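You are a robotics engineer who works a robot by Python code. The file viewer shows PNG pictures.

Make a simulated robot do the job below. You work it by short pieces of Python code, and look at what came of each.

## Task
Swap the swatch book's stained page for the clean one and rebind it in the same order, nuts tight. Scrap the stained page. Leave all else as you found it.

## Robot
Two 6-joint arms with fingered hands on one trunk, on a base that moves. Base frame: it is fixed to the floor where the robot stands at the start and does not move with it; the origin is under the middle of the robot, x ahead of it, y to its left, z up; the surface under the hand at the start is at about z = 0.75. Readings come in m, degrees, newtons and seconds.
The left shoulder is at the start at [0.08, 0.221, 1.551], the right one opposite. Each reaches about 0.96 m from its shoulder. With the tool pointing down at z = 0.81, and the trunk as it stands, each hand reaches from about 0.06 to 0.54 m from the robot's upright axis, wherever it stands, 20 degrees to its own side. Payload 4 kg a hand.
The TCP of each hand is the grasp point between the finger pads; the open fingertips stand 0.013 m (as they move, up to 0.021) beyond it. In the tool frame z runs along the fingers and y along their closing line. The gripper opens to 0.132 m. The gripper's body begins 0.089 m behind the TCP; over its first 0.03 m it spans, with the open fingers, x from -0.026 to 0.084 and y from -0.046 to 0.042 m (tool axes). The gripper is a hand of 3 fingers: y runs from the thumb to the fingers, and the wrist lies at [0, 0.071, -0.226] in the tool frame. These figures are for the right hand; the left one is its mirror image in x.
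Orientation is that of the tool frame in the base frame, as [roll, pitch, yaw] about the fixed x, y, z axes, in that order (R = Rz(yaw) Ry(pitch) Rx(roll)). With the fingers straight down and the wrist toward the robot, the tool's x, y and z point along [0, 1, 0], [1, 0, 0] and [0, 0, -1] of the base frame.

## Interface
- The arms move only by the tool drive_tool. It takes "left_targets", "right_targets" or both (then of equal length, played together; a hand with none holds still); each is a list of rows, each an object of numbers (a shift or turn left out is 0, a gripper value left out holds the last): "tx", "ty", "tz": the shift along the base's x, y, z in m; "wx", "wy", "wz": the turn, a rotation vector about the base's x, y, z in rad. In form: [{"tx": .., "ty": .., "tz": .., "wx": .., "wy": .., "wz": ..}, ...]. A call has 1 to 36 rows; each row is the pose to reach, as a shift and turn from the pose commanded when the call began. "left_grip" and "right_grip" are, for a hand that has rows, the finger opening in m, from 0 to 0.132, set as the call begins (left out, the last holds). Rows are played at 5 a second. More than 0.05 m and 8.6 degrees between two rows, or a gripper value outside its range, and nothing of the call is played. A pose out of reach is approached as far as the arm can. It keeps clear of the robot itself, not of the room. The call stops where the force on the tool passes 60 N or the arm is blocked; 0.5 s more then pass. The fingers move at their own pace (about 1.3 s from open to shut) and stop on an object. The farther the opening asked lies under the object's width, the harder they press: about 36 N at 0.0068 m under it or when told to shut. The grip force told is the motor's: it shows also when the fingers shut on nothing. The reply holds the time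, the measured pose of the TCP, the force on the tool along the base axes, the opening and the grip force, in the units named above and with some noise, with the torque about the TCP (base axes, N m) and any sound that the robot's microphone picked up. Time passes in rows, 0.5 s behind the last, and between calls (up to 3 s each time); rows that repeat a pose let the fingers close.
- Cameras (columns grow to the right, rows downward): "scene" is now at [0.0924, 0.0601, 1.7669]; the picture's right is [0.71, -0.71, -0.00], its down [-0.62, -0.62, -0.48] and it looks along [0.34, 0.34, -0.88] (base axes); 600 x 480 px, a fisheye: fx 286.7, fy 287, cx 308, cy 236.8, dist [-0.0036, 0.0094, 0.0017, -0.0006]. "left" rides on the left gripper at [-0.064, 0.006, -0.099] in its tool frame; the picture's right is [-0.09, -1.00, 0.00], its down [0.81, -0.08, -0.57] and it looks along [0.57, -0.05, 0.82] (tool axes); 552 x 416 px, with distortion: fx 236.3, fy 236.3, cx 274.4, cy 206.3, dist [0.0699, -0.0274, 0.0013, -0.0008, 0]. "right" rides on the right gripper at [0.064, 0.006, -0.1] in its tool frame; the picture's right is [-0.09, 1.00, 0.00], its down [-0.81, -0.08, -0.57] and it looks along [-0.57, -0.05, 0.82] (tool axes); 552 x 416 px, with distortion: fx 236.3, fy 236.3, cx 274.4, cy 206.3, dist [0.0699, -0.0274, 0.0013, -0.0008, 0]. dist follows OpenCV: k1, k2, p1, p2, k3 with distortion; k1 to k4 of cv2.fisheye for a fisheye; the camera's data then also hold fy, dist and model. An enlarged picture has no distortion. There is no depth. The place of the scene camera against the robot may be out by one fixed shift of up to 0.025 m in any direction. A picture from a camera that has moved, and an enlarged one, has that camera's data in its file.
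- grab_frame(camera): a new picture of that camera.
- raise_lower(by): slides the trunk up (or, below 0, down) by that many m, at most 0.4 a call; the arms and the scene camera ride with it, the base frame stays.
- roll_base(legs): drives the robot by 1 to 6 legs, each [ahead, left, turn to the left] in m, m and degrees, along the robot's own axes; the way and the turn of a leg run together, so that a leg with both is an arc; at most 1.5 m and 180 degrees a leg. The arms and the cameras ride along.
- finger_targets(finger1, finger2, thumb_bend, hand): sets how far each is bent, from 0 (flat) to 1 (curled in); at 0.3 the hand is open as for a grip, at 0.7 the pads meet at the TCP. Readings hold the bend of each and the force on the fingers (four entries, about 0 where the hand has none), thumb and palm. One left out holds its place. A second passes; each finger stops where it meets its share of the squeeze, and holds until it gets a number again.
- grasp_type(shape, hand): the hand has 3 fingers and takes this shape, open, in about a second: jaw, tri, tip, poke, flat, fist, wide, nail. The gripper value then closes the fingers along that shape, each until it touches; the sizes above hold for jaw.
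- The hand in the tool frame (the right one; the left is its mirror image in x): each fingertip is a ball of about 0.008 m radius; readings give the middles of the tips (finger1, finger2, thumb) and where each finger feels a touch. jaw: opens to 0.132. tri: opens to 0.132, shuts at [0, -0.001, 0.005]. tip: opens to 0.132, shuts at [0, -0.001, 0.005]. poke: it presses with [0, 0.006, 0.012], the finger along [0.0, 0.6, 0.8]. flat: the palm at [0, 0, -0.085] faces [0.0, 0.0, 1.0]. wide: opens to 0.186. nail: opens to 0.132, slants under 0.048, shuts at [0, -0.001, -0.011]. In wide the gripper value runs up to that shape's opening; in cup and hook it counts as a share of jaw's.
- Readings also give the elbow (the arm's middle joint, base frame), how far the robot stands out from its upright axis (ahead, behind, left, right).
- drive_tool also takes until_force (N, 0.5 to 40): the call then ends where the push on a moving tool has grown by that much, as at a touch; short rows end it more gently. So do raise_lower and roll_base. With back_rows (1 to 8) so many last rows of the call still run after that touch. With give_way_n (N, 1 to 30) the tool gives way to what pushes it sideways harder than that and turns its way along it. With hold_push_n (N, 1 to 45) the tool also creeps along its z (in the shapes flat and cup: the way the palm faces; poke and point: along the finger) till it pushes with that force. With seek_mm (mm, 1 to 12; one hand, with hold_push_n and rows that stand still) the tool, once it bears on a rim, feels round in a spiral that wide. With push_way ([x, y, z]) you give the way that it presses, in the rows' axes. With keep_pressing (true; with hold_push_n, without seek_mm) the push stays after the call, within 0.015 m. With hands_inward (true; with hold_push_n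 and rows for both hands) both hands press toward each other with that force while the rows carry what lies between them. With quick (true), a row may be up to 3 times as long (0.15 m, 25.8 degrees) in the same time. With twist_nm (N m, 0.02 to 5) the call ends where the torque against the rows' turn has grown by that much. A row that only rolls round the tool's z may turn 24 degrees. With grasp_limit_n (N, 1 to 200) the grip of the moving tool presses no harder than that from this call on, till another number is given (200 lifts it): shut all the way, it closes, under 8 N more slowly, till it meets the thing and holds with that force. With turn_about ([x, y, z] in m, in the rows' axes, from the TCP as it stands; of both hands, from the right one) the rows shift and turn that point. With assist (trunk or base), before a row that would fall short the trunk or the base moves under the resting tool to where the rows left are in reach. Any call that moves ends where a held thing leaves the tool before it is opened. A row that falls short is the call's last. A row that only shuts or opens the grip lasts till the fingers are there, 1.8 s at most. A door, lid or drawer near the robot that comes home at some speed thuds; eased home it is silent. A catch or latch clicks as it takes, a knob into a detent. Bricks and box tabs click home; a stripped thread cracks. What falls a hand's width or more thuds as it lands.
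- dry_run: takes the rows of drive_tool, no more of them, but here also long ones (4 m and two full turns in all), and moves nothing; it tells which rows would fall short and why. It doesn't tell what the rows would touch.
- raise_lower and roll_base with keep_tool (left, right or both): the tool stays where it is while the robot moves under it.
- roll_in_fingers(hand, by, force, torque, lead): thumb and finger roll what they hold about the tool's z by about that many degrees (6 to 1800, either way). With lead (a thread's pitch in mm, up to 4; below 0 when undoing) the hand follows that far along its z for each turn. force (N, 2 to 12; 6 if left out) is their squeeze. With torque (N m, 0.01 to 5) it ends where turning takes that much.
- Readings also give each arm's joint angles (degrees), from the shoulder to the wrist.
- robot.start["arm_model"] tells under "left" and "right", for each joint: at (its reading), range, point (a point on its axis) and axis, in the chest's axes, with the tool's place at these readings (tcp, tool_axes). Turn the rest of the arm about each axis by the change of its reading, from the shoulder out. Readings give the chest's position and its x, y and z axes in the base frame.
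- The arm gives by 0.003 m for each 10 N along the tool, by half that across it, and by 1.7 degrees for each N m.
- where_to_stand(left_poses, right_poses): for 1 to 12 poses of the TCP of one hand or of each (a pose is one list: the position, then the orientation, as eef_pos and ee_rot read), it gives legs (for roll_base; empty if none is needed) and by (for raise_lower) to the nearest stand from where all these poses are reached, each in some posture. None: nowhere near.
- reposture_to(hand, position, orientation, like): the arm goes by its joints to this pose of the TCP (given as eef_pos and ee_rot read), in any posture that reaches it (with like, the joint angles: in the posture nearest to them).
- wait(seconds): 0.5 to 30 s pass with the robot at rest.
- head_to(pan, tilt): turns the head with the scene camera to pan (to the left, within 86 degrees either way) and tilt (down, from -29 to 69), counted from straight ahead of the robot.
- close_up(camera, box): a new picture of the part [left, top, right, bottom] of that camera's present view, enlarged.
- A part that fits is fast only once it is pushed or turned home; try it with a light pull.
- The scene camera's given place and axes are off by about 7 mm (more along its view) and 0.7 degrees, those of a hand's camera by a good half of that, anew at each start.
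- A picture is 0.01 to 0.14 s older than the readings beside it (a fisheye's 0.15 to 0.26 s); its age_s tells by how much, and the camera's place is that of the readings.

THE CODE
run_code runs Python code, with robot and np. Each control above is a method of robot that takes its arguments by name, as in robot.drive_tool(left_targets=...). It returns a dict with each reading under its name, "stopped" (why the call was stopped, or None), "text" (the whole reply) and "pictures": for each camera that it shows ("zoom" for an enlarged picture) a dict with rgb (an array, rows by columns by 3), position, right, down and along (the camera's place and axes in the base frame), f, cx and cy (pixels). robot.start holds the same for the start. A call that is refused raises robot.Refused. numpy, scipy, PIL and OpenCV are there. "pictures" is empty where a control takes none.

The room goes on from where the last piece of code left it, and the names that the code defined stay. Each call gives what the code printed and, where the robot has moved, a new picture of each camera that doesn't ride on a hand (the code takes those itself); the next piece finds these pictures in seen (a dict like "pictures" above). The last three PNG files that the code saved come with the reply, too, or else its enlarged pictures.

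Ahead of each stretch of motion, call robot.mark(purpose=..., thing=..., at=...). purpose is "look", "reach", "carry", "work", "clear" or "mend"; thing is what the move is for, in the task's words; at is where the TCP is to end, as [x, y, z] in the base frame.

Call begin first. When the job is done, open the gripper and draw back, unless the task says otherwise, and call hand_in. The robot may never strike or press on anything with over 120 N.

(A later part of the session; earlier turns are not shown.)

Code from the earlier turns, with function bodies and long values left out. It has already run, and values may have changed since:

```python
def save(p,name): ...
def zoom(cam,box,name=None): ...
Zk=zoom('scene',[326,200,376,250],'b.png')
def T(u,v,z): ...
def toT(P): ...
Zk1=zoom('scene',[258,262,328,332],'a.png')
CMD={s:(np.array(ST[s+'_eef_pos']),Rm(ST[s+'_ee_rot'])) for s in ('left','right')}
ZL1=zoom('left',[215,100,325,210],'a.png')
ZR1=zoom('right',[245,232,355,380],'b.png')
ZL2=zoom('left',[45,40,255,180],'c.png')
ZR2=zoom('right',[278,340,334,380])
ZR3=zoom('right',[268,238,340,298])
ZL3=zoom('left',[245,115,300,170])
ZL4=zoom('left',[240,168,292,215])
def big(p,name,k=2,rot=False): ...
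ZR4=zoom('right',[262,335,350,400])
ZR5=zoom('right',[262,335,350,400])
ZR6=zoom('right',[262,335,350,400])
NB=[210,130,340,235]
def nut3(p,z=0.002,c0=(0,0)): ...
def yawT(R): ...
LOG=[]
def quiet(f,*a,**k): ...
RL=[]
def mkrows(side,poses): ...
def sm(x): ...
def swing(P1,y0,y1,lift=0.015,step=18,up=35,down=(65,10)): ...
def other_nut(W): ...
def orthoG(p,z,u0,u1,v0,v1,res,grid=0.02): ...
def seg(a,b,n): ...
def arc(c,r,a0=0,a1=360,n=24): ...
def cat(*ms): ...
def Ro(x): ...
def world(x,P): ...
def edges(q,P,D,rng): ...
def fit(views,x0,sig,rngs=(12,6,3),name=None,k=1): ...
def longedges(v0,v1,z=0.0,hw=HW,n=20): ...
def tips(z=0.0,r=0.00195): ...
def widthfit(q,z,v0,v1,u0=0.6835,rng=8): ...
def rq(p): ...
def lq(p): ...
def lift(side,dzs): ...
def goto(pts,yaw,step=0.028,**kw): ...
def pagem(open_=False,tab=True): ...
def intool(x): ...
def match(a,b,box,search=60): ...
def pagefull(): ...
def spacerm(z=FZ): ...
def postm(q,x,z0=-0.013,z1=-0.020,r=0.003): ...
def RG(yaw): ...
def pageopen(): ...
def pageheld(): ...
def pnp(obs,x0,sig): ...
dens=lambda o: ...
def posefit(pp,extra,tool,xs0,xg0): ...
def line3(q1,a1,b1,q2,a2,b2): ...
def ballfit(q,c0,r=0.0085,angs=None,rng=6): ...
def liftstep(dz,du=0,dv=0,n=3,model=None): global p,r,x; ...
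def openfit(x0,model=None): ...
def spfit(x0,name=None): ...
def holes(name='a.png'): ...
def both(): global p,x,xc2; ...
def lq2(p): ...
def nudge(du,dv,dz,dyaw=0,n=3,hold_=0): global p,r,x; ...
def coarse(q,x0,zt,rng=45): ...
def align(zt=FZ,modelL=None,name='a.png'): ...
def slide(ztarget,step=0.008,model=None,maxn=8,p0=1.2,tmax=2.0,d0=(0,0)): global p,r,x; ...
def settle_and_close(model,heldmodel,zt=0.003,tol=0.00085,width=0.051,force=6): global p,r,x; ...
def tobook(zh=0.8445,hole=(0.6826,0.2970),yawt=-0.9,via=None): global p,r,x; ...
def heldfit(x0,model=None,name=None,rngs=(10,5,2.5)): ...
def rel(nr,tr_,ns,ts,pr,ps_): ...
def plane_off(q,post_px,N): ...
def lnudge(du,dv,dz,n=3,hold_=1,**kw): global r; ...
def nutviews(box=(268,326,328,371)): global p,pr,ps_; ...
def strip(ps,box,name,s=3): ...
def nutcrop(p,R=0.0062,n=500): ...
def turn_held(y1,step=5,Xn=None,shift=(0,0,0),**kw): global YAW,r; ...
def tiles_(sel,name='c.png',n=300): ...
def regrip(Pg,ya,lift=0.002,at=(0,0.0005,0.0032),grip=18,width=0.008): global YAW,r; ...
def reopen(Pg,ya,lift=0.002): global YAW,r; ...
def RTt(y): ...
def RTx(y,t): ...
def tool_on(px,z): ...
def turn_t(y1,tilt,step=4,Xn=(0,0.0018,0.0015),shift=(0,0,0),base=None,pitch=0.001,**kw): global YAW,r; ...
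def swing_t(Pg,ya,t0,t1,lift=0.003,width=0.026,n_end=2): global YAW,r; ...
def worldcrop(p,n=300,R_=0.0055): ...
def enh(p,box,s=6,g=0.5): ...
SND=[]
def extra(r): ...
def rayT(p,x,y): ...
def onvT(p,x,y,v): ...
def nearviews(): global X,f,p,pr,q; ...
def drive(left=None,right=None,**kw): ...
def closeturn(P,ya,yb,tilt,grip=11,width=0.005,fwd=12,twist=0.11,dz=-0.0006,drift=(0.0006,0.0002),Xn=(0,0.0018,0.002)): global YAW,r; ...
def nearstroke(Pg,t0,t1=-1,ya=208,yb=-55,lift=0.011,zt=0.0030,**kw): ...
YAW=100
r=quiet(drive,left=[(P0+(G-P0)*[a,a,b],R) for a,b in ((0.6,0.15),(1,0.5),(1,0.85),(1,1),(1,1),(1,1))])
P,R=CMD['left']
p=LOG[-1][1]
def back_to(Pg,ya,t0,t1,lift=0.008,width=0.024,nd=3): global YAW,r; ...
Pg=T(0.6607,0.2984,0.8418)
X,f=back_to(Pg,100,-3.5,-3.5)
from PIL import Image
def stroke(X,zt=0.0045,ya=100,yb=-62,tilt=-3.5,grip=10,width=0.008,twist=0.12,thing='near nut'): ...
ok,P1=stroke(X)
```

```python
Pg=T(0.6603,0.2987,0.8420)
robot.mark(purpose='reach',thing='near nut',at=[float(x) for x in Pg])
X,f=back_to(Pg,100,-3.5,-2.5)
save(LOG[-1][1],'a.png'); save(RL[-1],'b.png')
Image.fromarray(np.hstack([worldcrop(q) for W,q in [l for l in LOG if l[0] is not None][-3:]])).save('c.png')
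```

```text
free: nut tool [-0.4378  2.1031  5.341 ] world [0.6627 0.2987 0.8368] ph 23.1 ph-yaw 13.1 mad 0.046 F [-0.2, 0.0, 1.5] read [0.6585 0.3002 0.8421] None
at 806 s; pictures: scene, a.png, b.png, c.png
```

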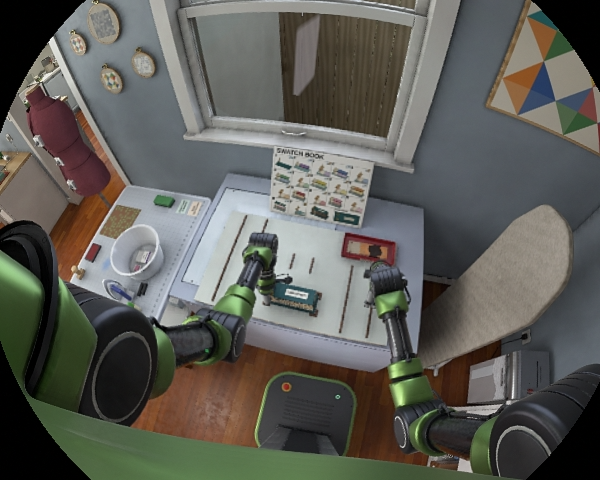

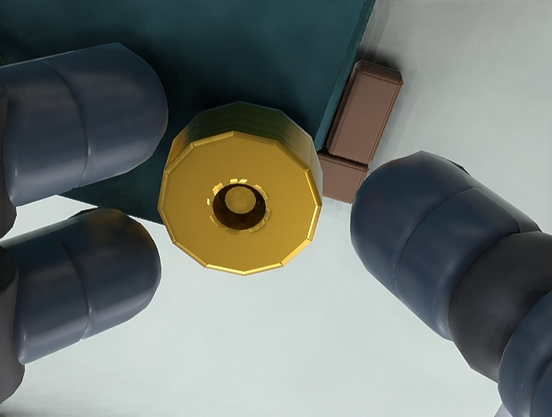

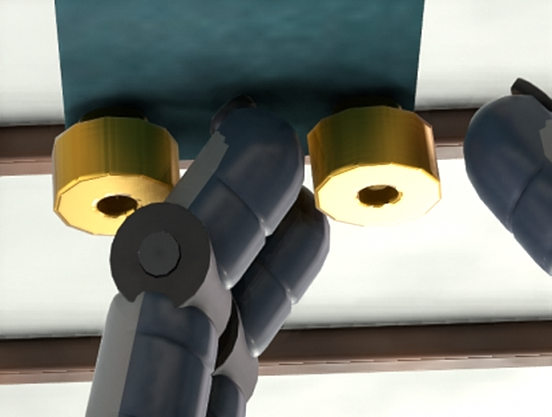

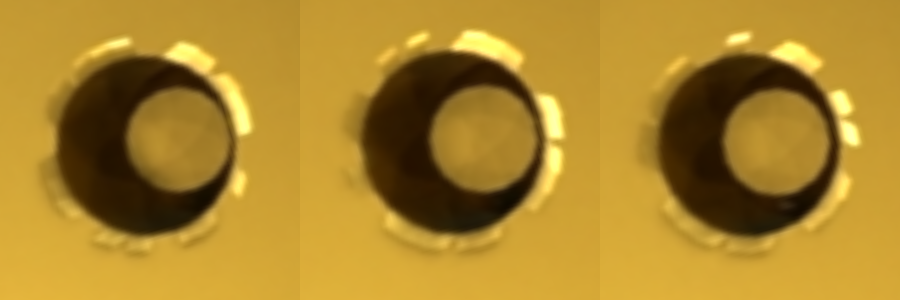

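```python
ok,P1=stroke(X,zt=0.0052,tilt=-2.5)
if ok:
    Pg=T(0.6610,0.2987,toT(P1)[2])
    robot.mark(purpose='reach',thing='near nut',at=[float(x) for x in Pg])
    X,f=back_to(Pg,100,-2.5,-2.5)
    Image.fromarray(np.hstack([worldcrop(q) for W,q in [l for l in LOG if l[0] is not None][-3:]])).save('c.png')
    save(RL[-1],'b.png')
else:
    p2=zoom('right',[278,322,334,362],'b.png')
save(LOG[-1][1],'a.png')
```

```text
grip at [0.6611 0.2985 0.8419]
  closed: nut [-1.6  1.3  3. ] read [0.6609 0.3004 0.8409] F [-2.6, -2.5, 0.1] Mz 0.03 w 0.0097 gf 9.8 touch z [0.0039, 0.0045, 0.0041]
  turned to -61 stopped in row 14 (left hand): the torque grew by the amount asked; the commanded pose is now the measured one read [0.6661 0.3004 0.8418] F [1.2, -1.0, -0.5] Mz 0.01 w 0.0075 gf 1.3 tips [[-0.0123, 0.0118, 0.0049], [0.0127, 0.0135, 0.0057], [0.0002, -0.0133, 0.0028]] touch z [0.0051, 0.0062, None] t 812.3 []
at 812 s; pictures: scene, b.png, a.png
```

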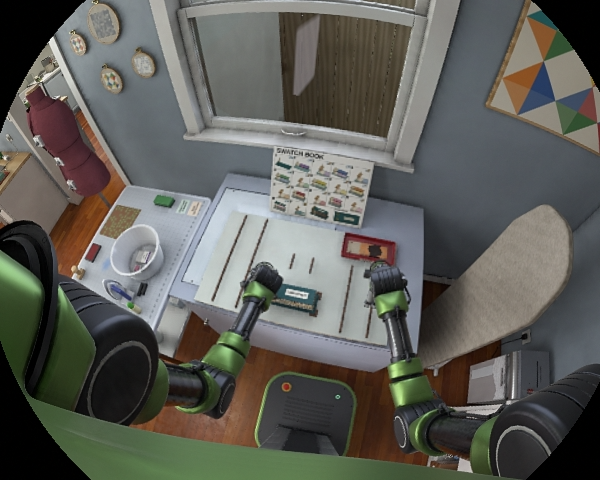

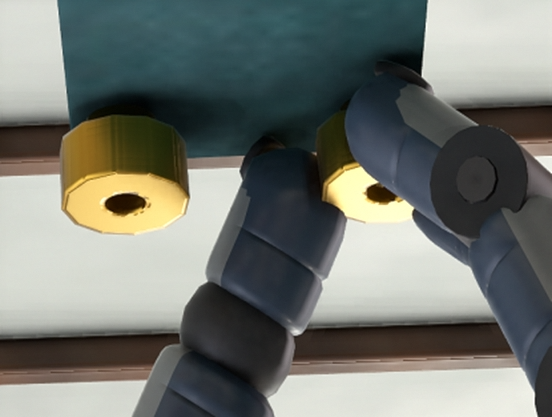

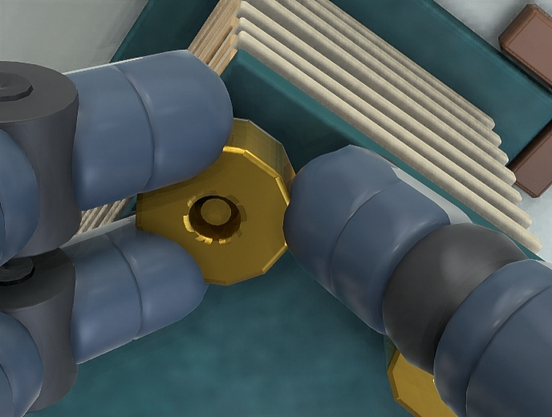

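```python
Pg=T(0.6610,0.2987,0.8418)
robot.mark(purpose='reach',thing='near nut',at=[float(x) for x in Pg])
X,f=back_to(Pg,100,-2.5,-2.5)
save(LOG[-1][1],'a.png'); save(RL[-1],'b.png')
Image.fromarray(np.hstack([worldcrop(q) for W,q in [l for l in LOG if l[0] is not None][-3:]])).save('c.png')
```

```text
free: nut tool [0.2595 1.3941 5.1254] world [0.6625 0.2992 0.8367] ph 27.8 ph-yaw 17.8 mad 0.043 F [0.4, -0.5, 0.7] read [0.6614 0.2989 0.8425] None
at 817 s; pictures: scene, a.png, b.png, c.png
```

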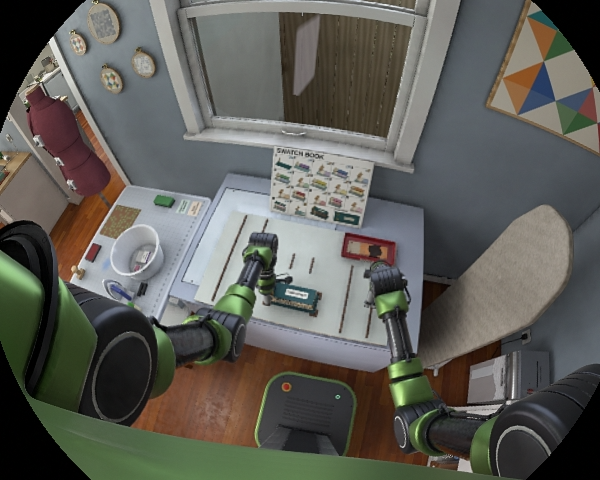

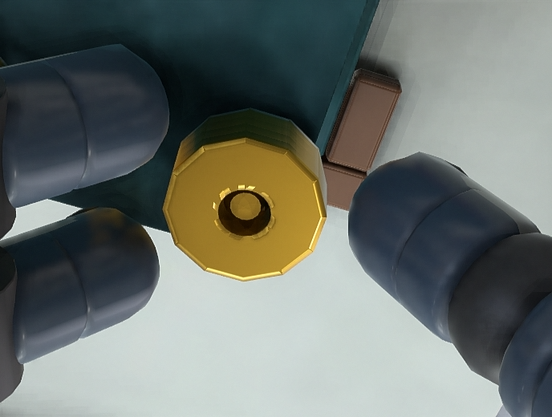

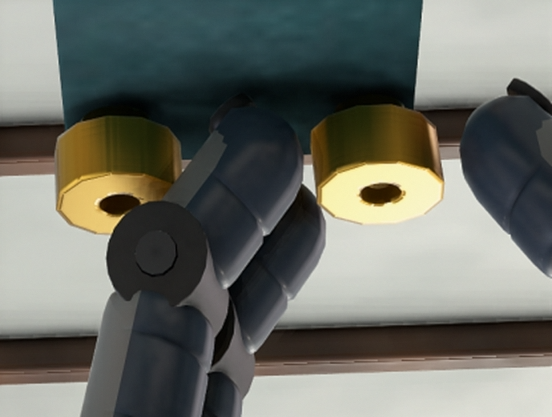

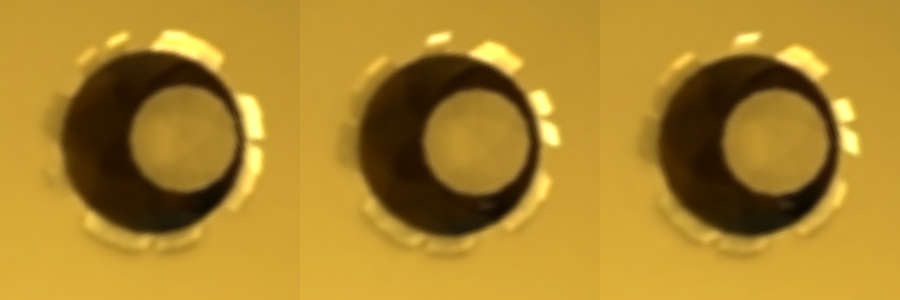

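```python
FR=[(i,l) for i,l in enumerate(LOG) if l[0] is not None]
def cam_yaw(p):
    # tool yaw in table frame from camera axes
    return None
rows=[]
crops=[]
for i,(W,q) in FR[-12:]:
    X_,f_=nut3(q); qq=f_['q']
    Rc=np.stack([q['right'],q['down'],q['along']],1); Rq=np.stack([qq['right'],qq['down'],qq['along']],1); Rt=Rc@Rq.T
    y=yawT(Rt); print(i,np.round(W,4),'yaw %.1f ph-yaw %.1f mad %.3f'%(y,(f_['ph']-y)%30,f_['mad']))
    crops.append(worldcrop(q,n=220))
Image.fromarray(np.vstack([np.hstack(crops[:6]),np.hstack(crops[6:])])).save('c.png')
print(r['text'])
```

```text
47 [0.6611 0.2961 0.8423] yaw -151.8 ph-yaw 3.6 mad 0.016
49 [0.661  0.2967 0.8424] yaw -151.8 ph-yaw 26.8 mad 0.016
53 [0.6619 0.2975 0.8412] yaw -151.8 ph-yaw 25.7 mad 0.018
55 [0.6611 0.299  0.84  ] yaw -151.7 ph-yaw 4.4 mad 0.022
58 [0.6598 0.2979 0.8393] yaw -151.4 ph-yaw 3.7 mad 0.019
61 [0.661  0.2978 0.8383] yaw -151.6 ph-yaw 28.6 mad 0.014
64 [0.6612 0.2979 0.8375] yaw -151.9 ph-yaw 17.7 mad 0.021
67 [0.6612 0.2995 0.8378] yaw 96.9 ph-yaw 19.9 mad 0.074
68 [0.662  0.2978 0.8391] yaw 100.2 ph-yaw 11.2 mad 0.060
71 [0.6607 0.2994 0.8358] yaw 99.7 ph-yaw 29.6 mad 0.036
74 [0.6627 0.2987 0.8368] yaw 100.1 ph-yaw 13.0 mad 0.046
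77 [0.6625 0.2992 0.8367] yaw 100.3 ph-yaw 17.5 mad 0.043
t: 816.5
left_eef_pos: [0.5994, 0.4092, 0.8425]
left_ee_rot: [177.5, 0.0, 110.0]
left_wrist_force: [0.4, -0.5, 0.7]
left_ft_torque: [0.03, -0.11, 0.02]
left_grip_width: 0.0255
left_finger_force: 0.0
left_shape: tip
left_bend: [0.63, 0.63, 0.62]
left_finger forces: [1.6, 0.0, 0.1, 0.1, 0.1, 0.0]
left_fingertips: [[-0.0116, 0.02, 0.0052], [0.0119, 0.0197, 0.0043], [0.0003, -0.0215, 0.004]]
left_touch: [[-0.0103, 0.0326, 0.0033], -, -]
left_joint angles: [1.5, 11.8, 0.0, 58.6, 5.3, -107.4, 7.9]
left_elbow: [0.3535, 0.3667, 1.2227]
right_eef_pos: [0.6979, 0.083, 0.9329]
right_ee_rot: [-179.9, -0.1, -79.9]
right_wrist_force: [-0.4, -0.2, 0.3]
right_ft_torque: [0.02, 0.01, 0.02]
right_grip_width: 0.0668
right_finger_force: 0.1
right_shape: jaw
right_bend: [0.5, 0.5, 0.5]
right_finger forces: [0.0, 0.0, 0.1, 0.1, 0.1, 0.0]
right_fingertips: [[0.0122, 0.0419, 0.0053], [-0.0124, 0.0424, 0.0048], [0.0005, -0.043, 0.0033]]
right_joint angles: [-17.7, -5.1, 0.0, 94.0, -15.1, -51.2, -156.4]
right_elbow: [0.3262, -0.0914, 1.2049]
left joints allow a turn about the tool's z of: [180.0, -160.0]
trunk travel left (down, up): [-0.834, 0.006]
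robot x, y, heading: [0.2031, 0.1096, 10.4]
stands out: [0.561, 0.29, 0.295, 0.311]
chest position: [0.2047, 0.1107, 1.5815]
chest axes: [[0.9831, 0.1828, -0.0017], [-0.1828, 0.9831, -0.0002], [0.0017, 0.0005, 1.0]]
head pan, tilt: [12.0, 58.0]
at 817 s; pictures: c.png
```

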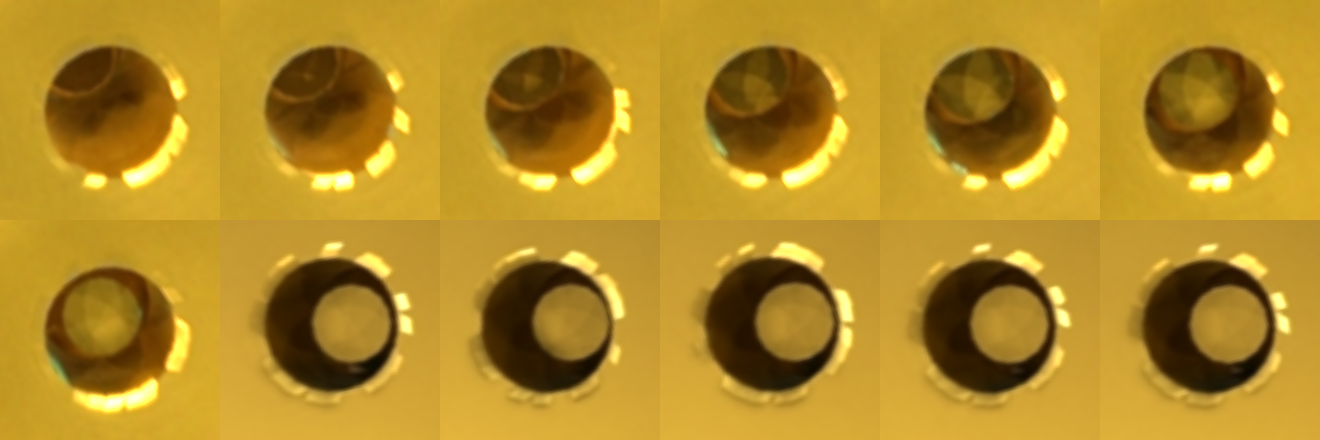

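```python
import types,os
pics=[];oth=[]
for k,v in list(globals().items()):
    if k.startswith('_'): continue
    if isinstance(v,dict) and 'rgb' in v: pics.append(k)
    elif isinstance(v,(list,tuple)) and len(v) and any((isinstance(x,dict) and 'rgb' in x) for x in v): pics.append(k+'[%d]'%len(v))
    elif isinstance(v,dict) and any((isinstance(x,dict) and 'rgb' in x) for x in v.values()): pics.append(k+'{%s}'%list(v.keys()))
    elif isinstance(v,(float,int)) or (isinstance(v,(np.ndarray,list,tuple,dict)) and len(str(v))<160): oth.append('%s=%s'%(k,str(v).replace('\n','')))
print(pics); print('; '.join(oth)); print(sorted(os.listdir('.')))
```

```text
aw=240; out=['[-21   7 101  37 -92 117]', '[  15    5  104   43 -114   92]', '[-15  32  65  39 -86 106]', '[  10   33   62   40 -101   86]']; x=[ 0.6826  0.2986  0.8283  0.4276  0.075  -0.9635]; y=100.26646595663061; uv=(84, 537); a=1.0; TH=0.17453292519943295; U=[0.9848 0.1736 0.    ]; V=[-0.1736  0.9848  0.    ]; Zv=[0. 0. 1.]; qR=[-30, 25, 0, 59, -25, -49, -135]; qL=[-4, 10, 0, 80, -40, -90, -85]; ur=0.22; vr=0.06; k=1; u=0.96; v=-0.01; z=0.787; o=[0.0021 0.001 ]; P=[0.5994 0.4078 0.843 ]; goal=[0.2022 0.1081]; dth=0.17976891295541594; al=[0.2109 0.0908]; X=[0.0003 0.0014 0.0051]; pl0=[0.6146 0.5845 0.8981]; pr0=[0.778  0.1589 0.9959]; pl1=[0.662 0.3   0.905]; pr1=[ 0.7  -0.04  0.9 ]; q0=[  -4.0422   -8.0462    0.       81.0385  -24.5208  -38.0488 -141.7682]; q1=[ -21.6845  -10.1922    0.       99.8381  -17.6815  -53.1534 -151.8045]; t=1.0; R=[[-0.342   0.9379  0.0574] [ 0.9397  0.3414  0.0209] [ 0.      0.061  -0.9981]]; off=[-0.     -0.0001]; i=77; tp=1.0; ctrl=[array([0.778 , 0.1589, 0.9959]), (0.745, 0.12, 0.885), (0.735, 0.02, 0.9), array([ 0.7 , -0.04,  0.9 ])]; ty=1.0; NN=[0.5987 0.4081 0.8419]; NF=[0.6406 0.4148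 0.8412]; D=[-0.005  -0.0009 -0.008 ]; Pl=[0.6459 0.4151 0.8631]; Rl=[[-0.8171 -0.5764  0.0024] [-0.5764  0.8171 -0.0004] [-0.0017 -0.0017 -1.    ]]; c=[274.6141 282.0266]; rr=30.83144766011887; y0=6.4; tz=[0.0049, 0.0093, 9]; COR={'left': (array([ 0.005 , -0.0027,  0.    ]), array([0., 0., 0.])), 'right': (array([-0.0038,  0.003 ,  0.0011]), array([0., 0., 0.]))}; ts=[[-0.0069, 0.008], [0.0069, 0.0074], [-0.0008, -0.0089]]; NB=[210, 130, 340, 235]; NUT_AT=[0.     0.0005 0.002 ]; top=(256.25, 228.25); tip=(256.75, 205.75); zt=0.8514; Y=[ 0.0015 -0.0001  0.0094]; dz=0.013; z0=1.5506; s_=1.0; YAW=100; FAR=[0.6417 0.4166 0.    ]; Pg=[0.5991 0.4089 0.8418]; X2=[-0.0009  0.0004  0.0216]; NUT1=[0.5826 0.4972 0.7718]; FARPOSE=(array([0.6409, 0.4166, 0.863 ]), array([[ 0.6428, -0.766 , -0.    ],       [-0.766 , -0.6428, -0.    ],       [ 0.    ,  0.    , -1.    ]])); FARPOSE2=(array([0.6432, 0.4152, 0.8427]), array([[ 0.6428, -0.766 , -0.    ],       [-0.766 , -0.6428, -0.    ],       [ 0.    ,  0.    , -1.    ]])); P1=[0.5992 0.4088 0.8419]; AT=[0.     0.0005 0.0022]; PARK=(0.745, 0.465, 0.86); PY=245; HOV=(0.683, 0.235, 0.895); c_=[0.2047 0.1111 1.5844]; A=[0.     0.0028 0.0275]; cc=[0.2047 0.1111 1.32  ]; RApose=(array([0.6955, 0.08  , 0.9353]), array([[ 0.1737, -0.9848,  0.0008],       [-0.9848, -0.1737,  0.0019],       [-0.0018, -0.0012, -1.    ]])); RP4=(array([0.6318, 0.35  , 0.895 ]), array([[ 0.1736, -0.9848, -0.    ],       [-0.9848, -0.1736, -0.    ],       [-0.    , -0.    , -1.    ]])); LP4=(array([0.6529, 0.5873, 0.86  ]), array([[-0.2588, -0.9659, -0.    ],       [-0.9659,  0.2588,  0.    ],       [-0.    ,  0.    , -1.    ]])); LPm=(array([0.6532, 0.587 , 0.8625]), array([[-0.258 , -0.9662, -0.    ],       [-0.9662,  0.258 ,  0.    ],       [ 0.    ,  0.    , -1.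    ]])); RPm=(array([0.6328, 0.3503, 0.8951]), array([[ 0.1728, -0.985 , -0.    ],       [-0.985 , -0.1728, -0.    ],       [-0.    ,  0.    , -1.    ]])); vv=-0.0635; BT=[[ 0.9848 -0.1736  0.    ] [ 0.1736  0.9848  0.    ] [ 0.      0.      1.    ]]; HW=0.0295; HS=0.021; END=0.0137; LEN=0.17; XC=[ 0.6841  0.2953  0.8304 -0.4015 -0.0442 -0.2125]; pose1=(array([0.6967, 0.0802, 0.902 ]), array([[ 0.1728, -0.985 , -0.    ],       [-0.985 , -0.1728, -0.    ],       [-0.    ,  0.    , -1.    ]])); v0=0.28; v1=0.31; G=[0.5994 0.4078 0.843 ]; Pm=(0.6829, 0.2554, 0.8128); RB=[130, 90, 430, 325]; LB=[215, 280, 365, 385]; t1=[0.6616 0.2961 0.857 ]; t2=[0.5356 0.5349 0.7668]; SL={'cover': 0.814, 'pink': 0.721, 'red': 0.628}; VR=-0.008; zf=0.8226; FW=0.0276; FZ=0.0054; FV=-0.0383; SW=0.0289; SV=0.0118; HR=0.0037; xs=[  0.6843   0.3031   0.8381   1.8399  11.4292 -12.1779]; box=(398, 262, 450, 315); sc=0.9555908441543579; ok=False; pit=1.8988460093901292; x0=[ 0.8147  0.0435  0.7887 -0.1881 -0.029  -0.439 ]; LZ=[230, 287, 326, 365]; xp=[ 0.7207  0.039   0.7728 -0.8302 -0.4043 -1.163 ]; it=1; xh=[ 0.6821  0.2956  0.8548 12.2864 -2.5944 -1.4925]; tn=[0.5994 0.4091 0.8362]; tf=[0.6407 0.4152 0.8362]; Rr=[[-0.8192 -0.5736 -0.    ] [-0.5736  0.8192  0.    ] [ 0.      0.     -1.    ]]; pm=[0.6196 0.4131 0.8367]; xg=[ 0.6823  0.2993  0.8284  4.6106  2.1425 -3.1904]; outl=[[-0.0295  0.0137  0.    ] [ 0.0295  0.0137  0.    ] [ 0.0295 -0.1563  0.    ] [-0.0295 -0.1563  0.    ] [-0.0295  0.0137  0.    ]]; outf=[[-0.0276 -0.0383  0.0054] [ 0.0276 -0.0383  0.0054] [ 0.0276 -0.154   0.0054] [-0.0276 -0.154   0.0054] [-0.0276 -0.0383  0.0054]]; RB2=[130, 60, 440, 345]; LB2=[200, 270, 380, 400]; FE=-0.154; n2=[ 0.9894  0.145  -0.    ]; dd=[-0.1706 -0.8676 -0.467 ]; R_=[[ 0.9659  0.2588  0.    ] [ 0.2588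 -0.9659 -0.    ] [ 0.      0.     -1.    ]]; tl=(0.6828, 0.2302, 0.8288); P_=[0.5999 0.4074 0.8422]; tw=[array([0.5872, 0.3506, 0.8165]), array([0.5827, 0.3741, 0.8166]), array([0.6707, 0.376 , 0.8176])]; zi=0.00405910818390398; c2=[230.3964 404.5078]; offL=[ 0.0004 -0.0005  0.0024]; RL_=[[-0.2588 -0.9659 -0.    ] [-0.9659  0.2588  0.    ] [-0.      0.     -1.    ]]; NUT2=[0.6683 0.5088 0.772 ]; xx=[ 0.8369  0.295   0.7723 -0.1652  0.0149 -1.074 ]; xr=[ 0.6287  0.0368  0.7733 -0.0091  0.1433 -0.9771]; RB3=[150, 40, 410, 236]; z_=0.0054; F=[0.0069 0.0394 0.11  ]; SPT=[ 0.0009 -0.0001  0.0081]; SPx=[ 0.6832  0.2965  0.8471 -0.4587 -0.1179  0.0002]; SPcmd=(array([0.6212, 0.4115, 0.8552]), array([[ 0.1633, -0.9865, -0.012 ],       [-0.9866, -0.1633, -0.0021],       [ 0.0001,  0.0122, -0.9999]])); pt=(0.662, 0.299, 0.845); R0_=[[ 0.4787 -0.8757 -0.0628] [-0.878  -0.4775 -0.0342] [ 0.      0.0715 -0.9974]]; xc0=[ 0.8373  0.2942  0.7714 -0.0073  0.0004 -1.0074]; e=1.421580407607678; xc=[ 0.8373  0.2943  0.771  -0.1629  0.0157 -1.0309]; tgt=[0.6607 0.2985 0.857 ]; xc2=[ 0.8386  0.2949  0.7734 -0.1655  0.0147 -1.1573]; ca=[]; xs5=[ 0.8379  0.2952  0.7738 -0.1653  0.014  -0.9123]; RB4=[130, 110, 430, 345]; zr=0.79; LT=[228, 312, 313, 376]; TIPS=[[0.6    0.4095 0.8363] [0.6417 0.4166 0.8363]]; obs_t=[array([0.599 , 0.4094, 0.8363]), array([0.64  , 0.4153, 0.8363])]; mid=[0.6209 0.413  0.8363]; rd=[-0.166  -0.8677 -0.4685]; om=[0.6195 0.4123 0.8363]; LSH=[ 0.0012 -0.     -0.0004]; TL=[[ 1.     -0.      0.    ] [ 0.      0.9989  0.0471] [-0.     -0.0471  0.9989]]; YAWL=-1.7868362727591642; HT=[-0.0586  0.0007  0.0017]; hole=[0.621  0.4114 0.8455]; LT2=[225, 300, 318, 370]; yw=-1.0556036717622082; zm=0.8397288767454769; tl2=[(270, 283), (783, 196)]; far=(389, 721); near=(692, 703); TL0=[[0.6625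 0.2996 0.8363] [0.7038 0.2983 0.8363]]; TLc=[[0.6626 0.3012 0.8363] [0.7039 0.2999 0.8363]]; RNG=(5, 3, 2); ch=1.2741; up=0.30889999999999995; yw_=-70; q_=[  9.4411  -4.9096   0.      77.9446  40.1351 -54.8431 106.5895]; e_=1.570537770171009e-11; post=(0.662, 0.299); NEAR=[0.6    0.4095 0.    ]; d_=[0.0004 0.0027 0.0149]; N=[0.6442 0.4172 0.8602]; d1=-0.0018896623565304177; n1=17; Nr=[0.6396 0.4164 0.8551]; d2=-0.00042960126562426433; Tr=[0.64   0.4165 0.8394]; dz_=0.015709173057365744; Ns=[0.642  0.4207 0.852 ]; Ts=[0.6415 0.4179 0.8363]; Xn=[0.0006 0.0023 0.    ]; AX=[0.5992 0.4075 0.8478]; dr=[0.0006 0.0003 0.    ]; n0=9; cols=7; zc=0.0275; px=(607, 333); P0=[0.602 0.411 0.847]; B=(60, 95, 195, 175); SND=[]; i623=38; Pp=[0.5995 0.4079 0.85  ]; Pt=[0.6001 0.4065 0.857 ]; t0=[0.6607 0.3852 0.7755]; l1=43; l2=53; W=[0.6625 0.2992 0.8367]; Hh=220; i613=36; CMDs=(array([0.5995, 0.4079, 0.8425]), array([[-0.2924,  0.954 ,  0.0667],       [ 0.9563,  0.2917,  0.0204],       [ 0.    ,  0.0698, -0.9976]])); rows=[]; X_=[0.0003 0.0014 0.0051]; Rc=[[-0.9012 -0.3768 -0.2141] [-0.4312  0.7305  0.5294] [-0.0432  0.5695 -0.8209]]; Rq=[[-0.0923  0.8151  0.572 ] [-0.9957 -0.0758 -0.0528] [ 0.0003 -0.5744  0.8186]]; Rt=[[-0.3464  0.9372  0.0409] [ 0.938   0.3461  0.0136] [-0.0014  0.0432 -0.9991]]
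['.link', '.mark', '.new', '.shown', 'a.png', 'b.png', 'c.png', 'd.png', 'now.json', 'o1.png', 'o2.png', 'o3.png', 'pics', 'printed.txt']
at 817 s; pictures: none, as the robot has not moved
```

```python
print(pics); print(len(RL),len(LOG))
p2=zoom('right',[281,325,331,351],'b.png')
```

```text
["seen{['scene']}", 'L0', 'R0', 'p', 'S0', 'Z0', 'Zb', 'q', 'Zc', 'Zk', 'Zr', 'S1', 'Zk1', 'Zw1', 'Zs', 'L1', 'R1', 'Zt', 'ZL1', 'ZR1', 'ZL2', 'ZR2', 'ZR3', 'ZL3', 'ZL4', 'ZTL', 'ZTR', 'ZTLa', 'ZTLb', 'ZTRa', 'ZTRb', 'L2', 'ZL5', 'ZR4', 'ZL6', 'ZR5', 'ZL7', 'ZR6', 'ZL8', 'Za', 'Zb_', 'ZR7', 'Zc_', 'zs[4]', 'ZR8', 'ZR9', "f{['c', 'r', 'ph', 'mad', 'q', 'z']}", 'RL[29]', 'Zf', "f2{['c', 'r', 'ph', 'mad', 'q', 'z']}", 'p2', 'L3', 'Zp', 'FARPAT', 'FARPAT2', 'p3', 'RA', 'RAz[3]', 'SA', 'L4', 'R4', 'A1', 'A2', 'A3', 'qa', 'q2', 'q3', 'B1', 'SB', 'qRA', 'C1', 'C2', 'C3', 'C4', 'C5', 'C6', 'D1', 'D2', 'D3', 'D4', 'C7', 'E1', 'E2', 'C2b', 'F1', 'qF', 'F2', 'C8', 'Rr0', 'qb', 'FL_', 'FR_', 'FL2', 'FR2', 'ql', 'qr', 'pl', 'pr', 'pl2', 'p_', 'ps_', "REF{['pinkL', 'pinkR', 'pinkx', 'pinkcmd']}", 'pn', 'p0_', 'pf', 'qf', 'z6', 'qq', 'pz', 'BOOKL', 's0', 'ps2', 'ims[4]', 'sel[5]', 'now', 'PREV', 'FARNOW', 'NR[2]', 'pz_', 'pz1', 'pz2', 'fr[3]', 'g', "f_{['c', 'r', 'ph', 'mad', 'q', 'z']}"]
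29 78
at 817 s; pictures: b.png
```

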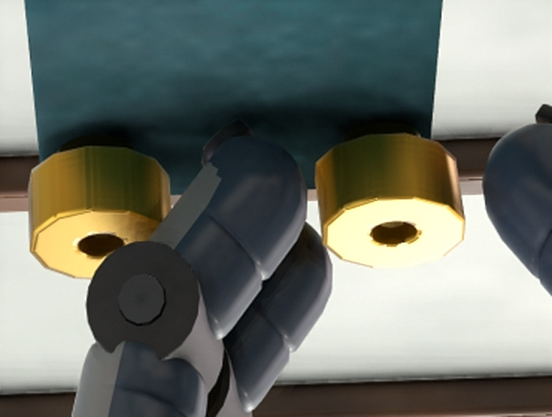

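```python
def tile(ps,cols,name,sc=1.0):
    ims=[np.array(Image.fromarray(p_['rgb']).resize((int(552*sc),int(416*sc)))) for p_ in ps]
    while len(ims)%cols: ims.append(np.zeros_like(ims[0]))
    Image.fromarray(np.vstack([np.hstack(ims[i:i+cols]) for i in range(0,len(ims),cols)])).save(name)
tile([ZR1,ZR2,ZR3,ZR4,ZR5,ZR6],3,'a.png',0.9)
tile([ZL1,ZL2,ZL3,ZL4,Zk,Zk1],3,'b.png',0.9)
for n in ['ZR1','ZR2','ZR3','ZR4','ZR5','ZR6']: print(n,toT(globals()[n]['position']),globals()[n]['f'])
print(toT(p2['position']))
```

```text
ZR1 [ 0.6927 -0.1062  1.0022] 690.0
ZR2 [ 0.6927 -0.1062  1.0022] 2383.3
ZR3 [ 0.6927 -0.1062  1.0022] 1665.7
ZR4 [ 0.6926 -0.106   1.0018] 1516.9
ZR5 [ 0.6926 -0.1059  1.0018] 1516.9
ZR6 [ 0.6926 -0.1059  1.0018] 1516.9
[ 0.6943 -0.1029  1.0336]
at 817 s; pictures: a.png, b.png
```

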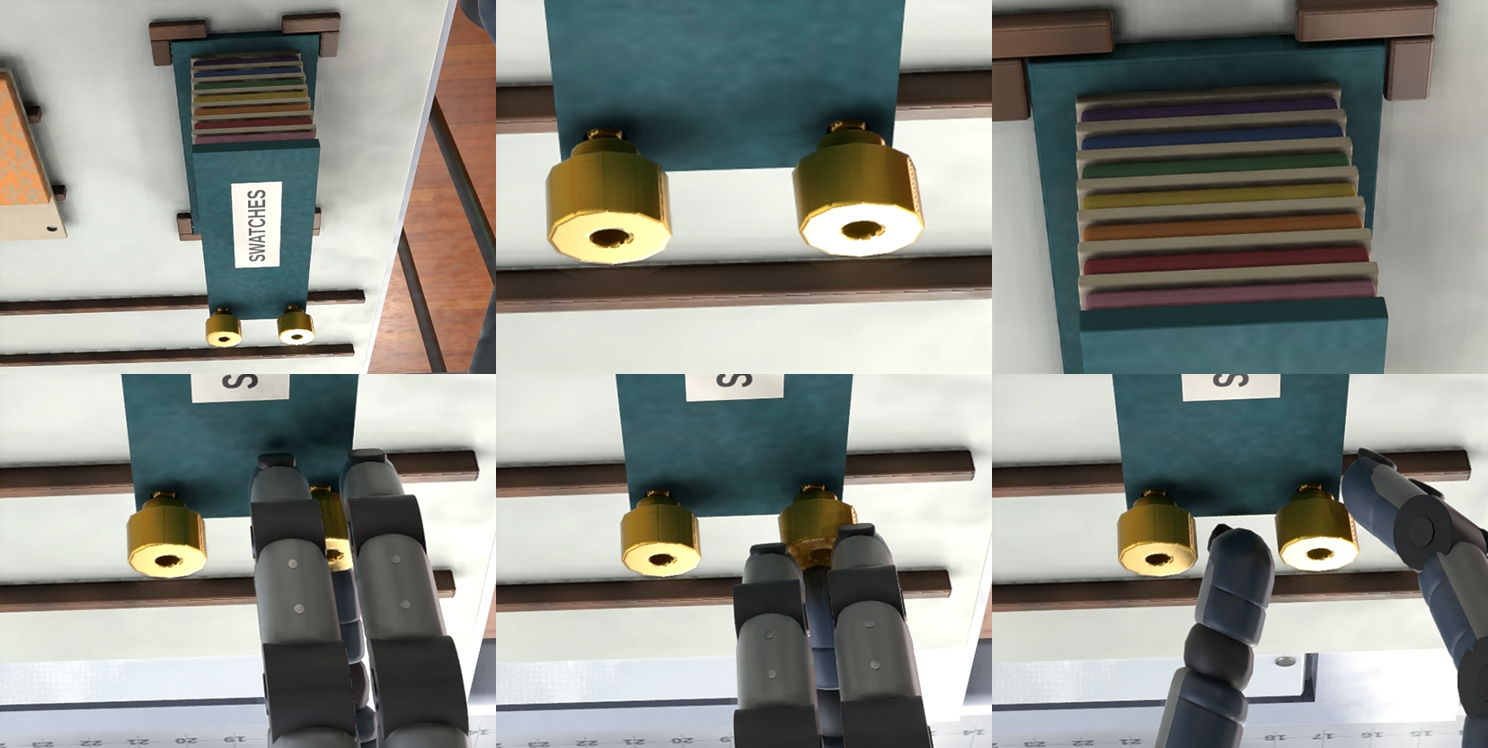

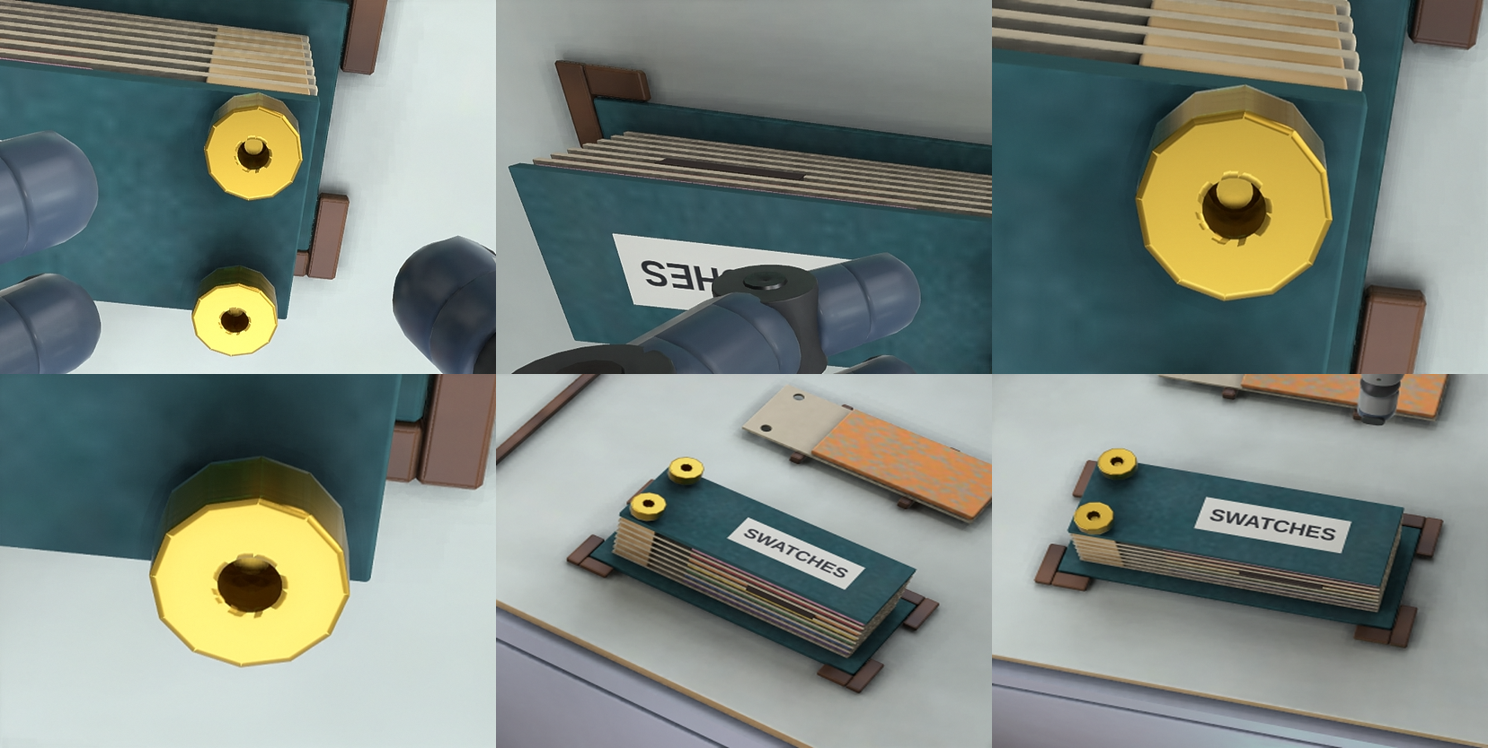

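```python
def snug(P1,ya,tilt,dy=-24,grip0=7,grip=13,twist=0.2,step=3,Xn=(0,0.0015,0.003),width=0.008):
    global r,YAW
    R=RTx(ya,tilt)
    r=quiet(drive,left=[(P1,R)]*5,left_grip=width,grasp_limit_n=grip0); YAW=ya
    print('closed t',r['t'],'read',toT(r['left_eef_pos']),'F',r.get('left_mean force'),'M',r['left_ft_torque'],'w',r['left_grip_width'],'gf',r['left_finger_force'],'ff',r['left_finger forces'],'touch',r['left_touch'],r['stopped'])
    if r['stopped'] or r['left_grip_width']<0.0135: return False
    Xn=np.array(Xn); AX=P1+R@Xn; n=int(np.ceil(abs(dy)/step)); ys=[ya]+list(ya+dy*np.arange(1,n+1)/n)
    ps=[(AX-RTx(y,tilt)@Xn,RTx(y,tilt)) for y in ys]
    r=quiet(drive,left=ps,left_grip=width,grasp_limit_n=grip,twist_nm=twist); YAW=ys[-1] if not r['stopped'] else (yawT(CMD['left'][1])+90)%360-90
    print('turned to %.1f t'%YAW,r['t'],r['stopped'],'read',toT(r['left_eef_pos']),'F',r['left_wrist_force'],'M',r['left_ft_torque'],'w',r['left_grip_width'],'gf',r['left_finger_force'],'ff',r['left_finger forces'],'touch',r['left_touch'],SND)
    return True
P,R=CMD['left']; X=nut3(zoom('left',NB))[0]; print(X*1e3)
P1=P+R@((X-[0,0.0012,0.0048])*[0.7,0.7,0.7]); print(toT(P1))
robot.mark(purpose='work',thing='near nut',at=[float(x) for x in P1])
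snug(P1,100,-2.5)
p=zoom('left',NB,'a.png'); X,f=nut3(p); print(X*1e3,(f['ph']-YAW)%30,f['mad']); LOG.append((None,p))
p2=zoom('right',[262,225,362,365],'b.png')
```

```text
[0.243  1.3952 5.1007]
[0.6611 0.2989 0.8416]
closed t 818.5 read [0.662  0.2973 0.842 ] F [0.01, -0.42, -0.03] M [-0.03, -0.02, 0.02] w 0.0115 gf 7.1 ff [1.4, 1.1, 0.0, 0.0, 3.1, 0.0] touch [[-0.0087, 0.007, 0.0041], [0.0087, 0.0067, 0.0043], [-0.0005, -0.0074, 0.0033]] None
[-0.2953  1.9356  3.1371] 14.36429614413585 0.2861169415384621
at 819 s; pictures: scene, a.png, b.png
```

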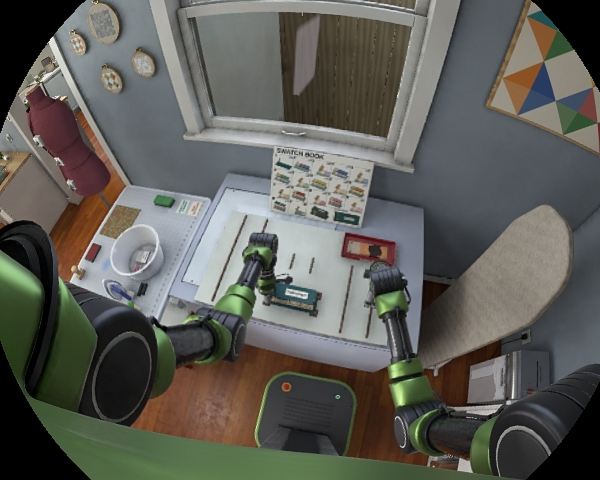

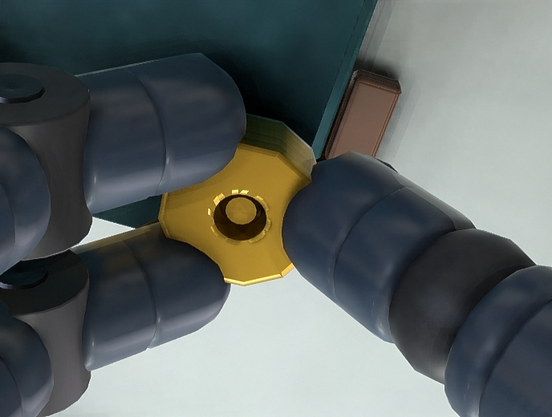

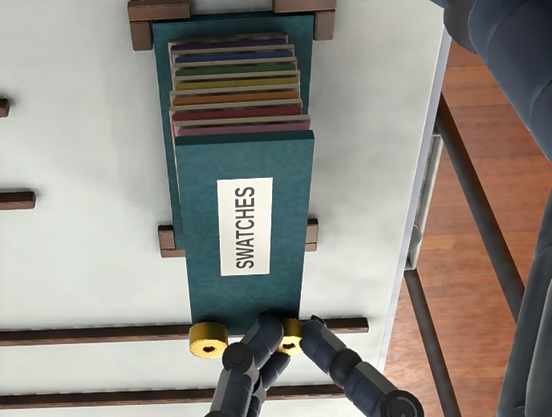

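```python
P,R=CMD['left']; Xn=np.array([0,0.0015,0.003]); AX=P+R@Xn
Pq=AX-RTx(88,-2.5)@Xn+[0,0,0.0006]
robot.mark(purpose='mend',thing='near nut',at=[float(x) for x in Pq])
ps=[(P,R)]+[(P+(Pq-P)*t,RTx(100-12*t,-2.5)) for t in (0.4,0.8,1,1,1)]
r=quiet(drive,left=ps,left_grip=0.023); YAW=88
print(r['t'],toT(r['left_eef_pos']),r.get('left_mean force'),r['left_grip_width'],r['left_finger forces'],r.get('left_touch'))
p=zoom('left',NB,'a.png'); X,f=nut3(p); print(X*1e3,(f['ph']-YAW)%30,f['mad']); LOG.append((toT(Pq+RTx(88,-2.5)@X),p))
p2=zoom('right',[278,322,334,362],'b.png')
```

```text
820.5 [0.6595 0.2988 0.8428] [0.14, 0.43, 0.13] 0.0226 [0.0, 0.1, 0.0, 0.0, 0.1, 0.0] None
[-0.1218  2.459   5.0634] 13.98373856292227 0.06917710290671453
at 821 s; pictures: scene, a.png, b.png
```

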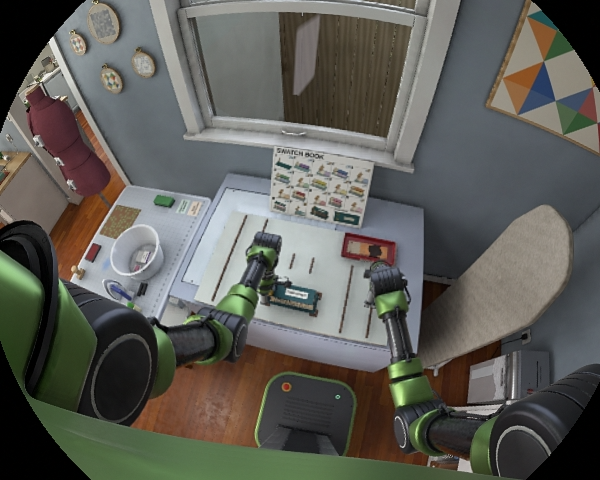

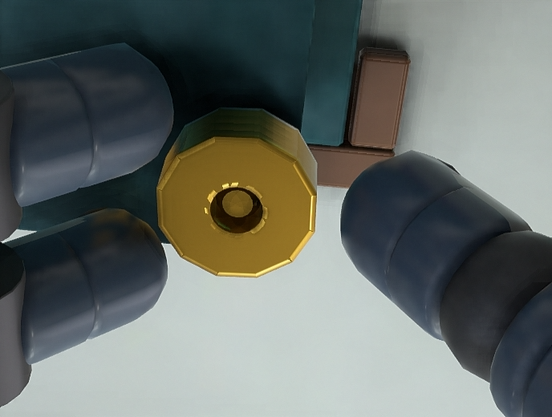

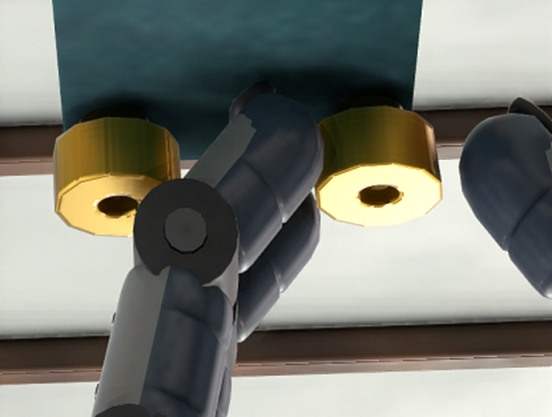

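```python
def snug1(P1,ya,tilt,dy=-32,grip=14,twist=0.2,step=4,Xn=(0,0.0015,0.003),width=0.009,nh=3):
    global r,YAW
    R=RTx(ya,tilt); Xn=np.array(Xn); AX=P1+R@Xn; n=int(np.ceil(abs(dy)/step)); ys=[ya]*nh+list(ya+dy*np.arange(1,n+1)/n)
    ps=[(AX-RTx(y,tilt)@Xn,RTx(y,tilt)) for y in ys]
    r=quiet(drive,left=ps,left_grip=width,grasp_limit_n=grip,twist_nm=twist); YAW=ys[-1] if not r['stopped'] else (yawT(CMD['left'][1])+90)%360-90
    print('turned to %.1f t'%YAW,r['t'],r['stopped'],'read',toT(r['left_eef_pos']),'F',r['left_wrist_force'],'M',r['left_ft_torque'],'w',r['left_grip_width'],'gf',r['left_finger_force'],'ff',r['left_finger forces'],'touch',r.get('left_touch'),SND)
P,R=CMD['left']
P1=P+R@((X-[0,0.0012,0.0050])*[0.7,0.7,0.7]); print(toT(P1))
robot.mark(purpose='work',thing='near nut',at=[float(x) for x in P1])
snug1(P1,88,-2.5)
p=zoom('left',NB,'a.png'); X,f=nut3(p); print(X*1e3,(f['ph']-YAW)%30,f['mad']); LOG.append((None,p))
p2=zoom('right',[262,225,362,365],'b.png')
```

```text
[0.662  0.2991 0.8422]
turned to 56.0 t 823.9 None read [0.6628 0.2991 0.8429] F [-1.7, -0.3, 0.9] M [0.01, -0.03, 0.02] w 0.0104 gf 2.6 ff [0.4, 0.0, 0.0, 0.0, 1.5, 0.1] touch [[-0.0097, 0.0079, 0.0041], None, [0.0, -0.0081, 0.0034]] []
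[-0.0564  1.9158  6.1082] 11.531869928448728 0.26265431414134505
at 824 s; pictures: scene, a.png, b.png
```

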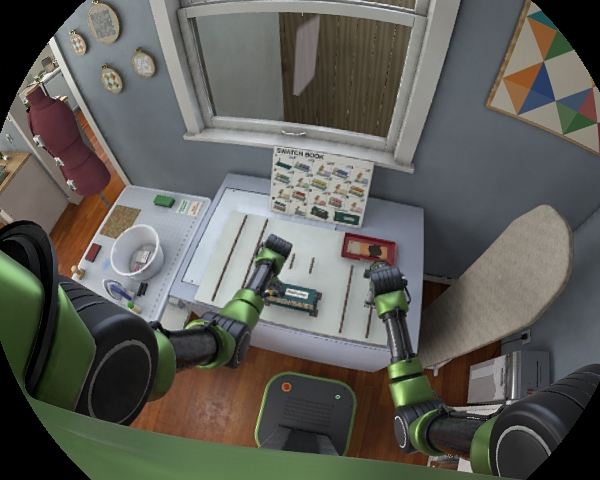

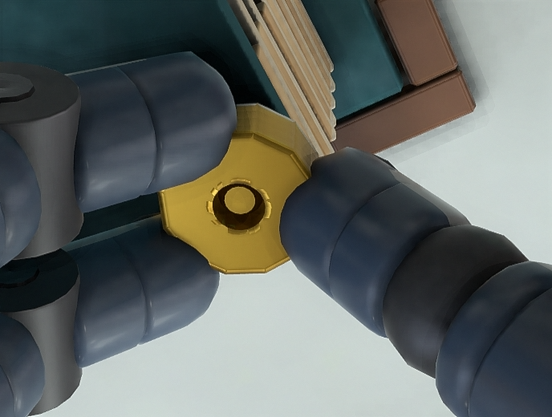

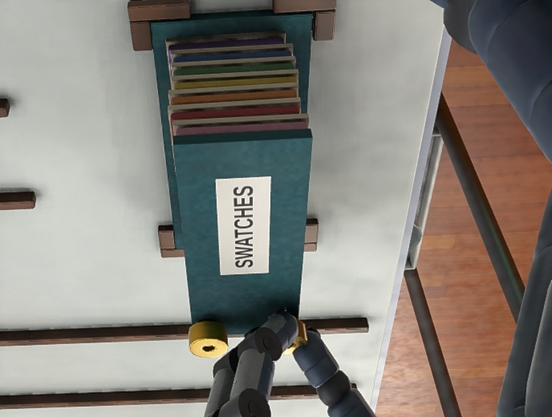

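```python
print(r['left_fingertips'],r['left_touch'],r['left_bend'],r['left_finger forces'])
pz=zoom('left',[225,140,320,212]); big(pz,'a.png',2)
pz2=zoom('right',[295,328,335,358]); big(pz2,'b.png',2)
```

```text
[[-0.0117, 0.0113, 0.0044], [0.0123, 0.0122, 0.0048], [-0.0009, -0.0125, 0.0026]] [[-0.0097, 0.0079, 0.0041], None, [0.0, -0.0081, 0.0034]] [0.68, 0.68, 0.67] [0.4, 0.0, 0.0, 0.0, 1.5, 0.1]
at 824 s; pictures: a.png, b.png
```

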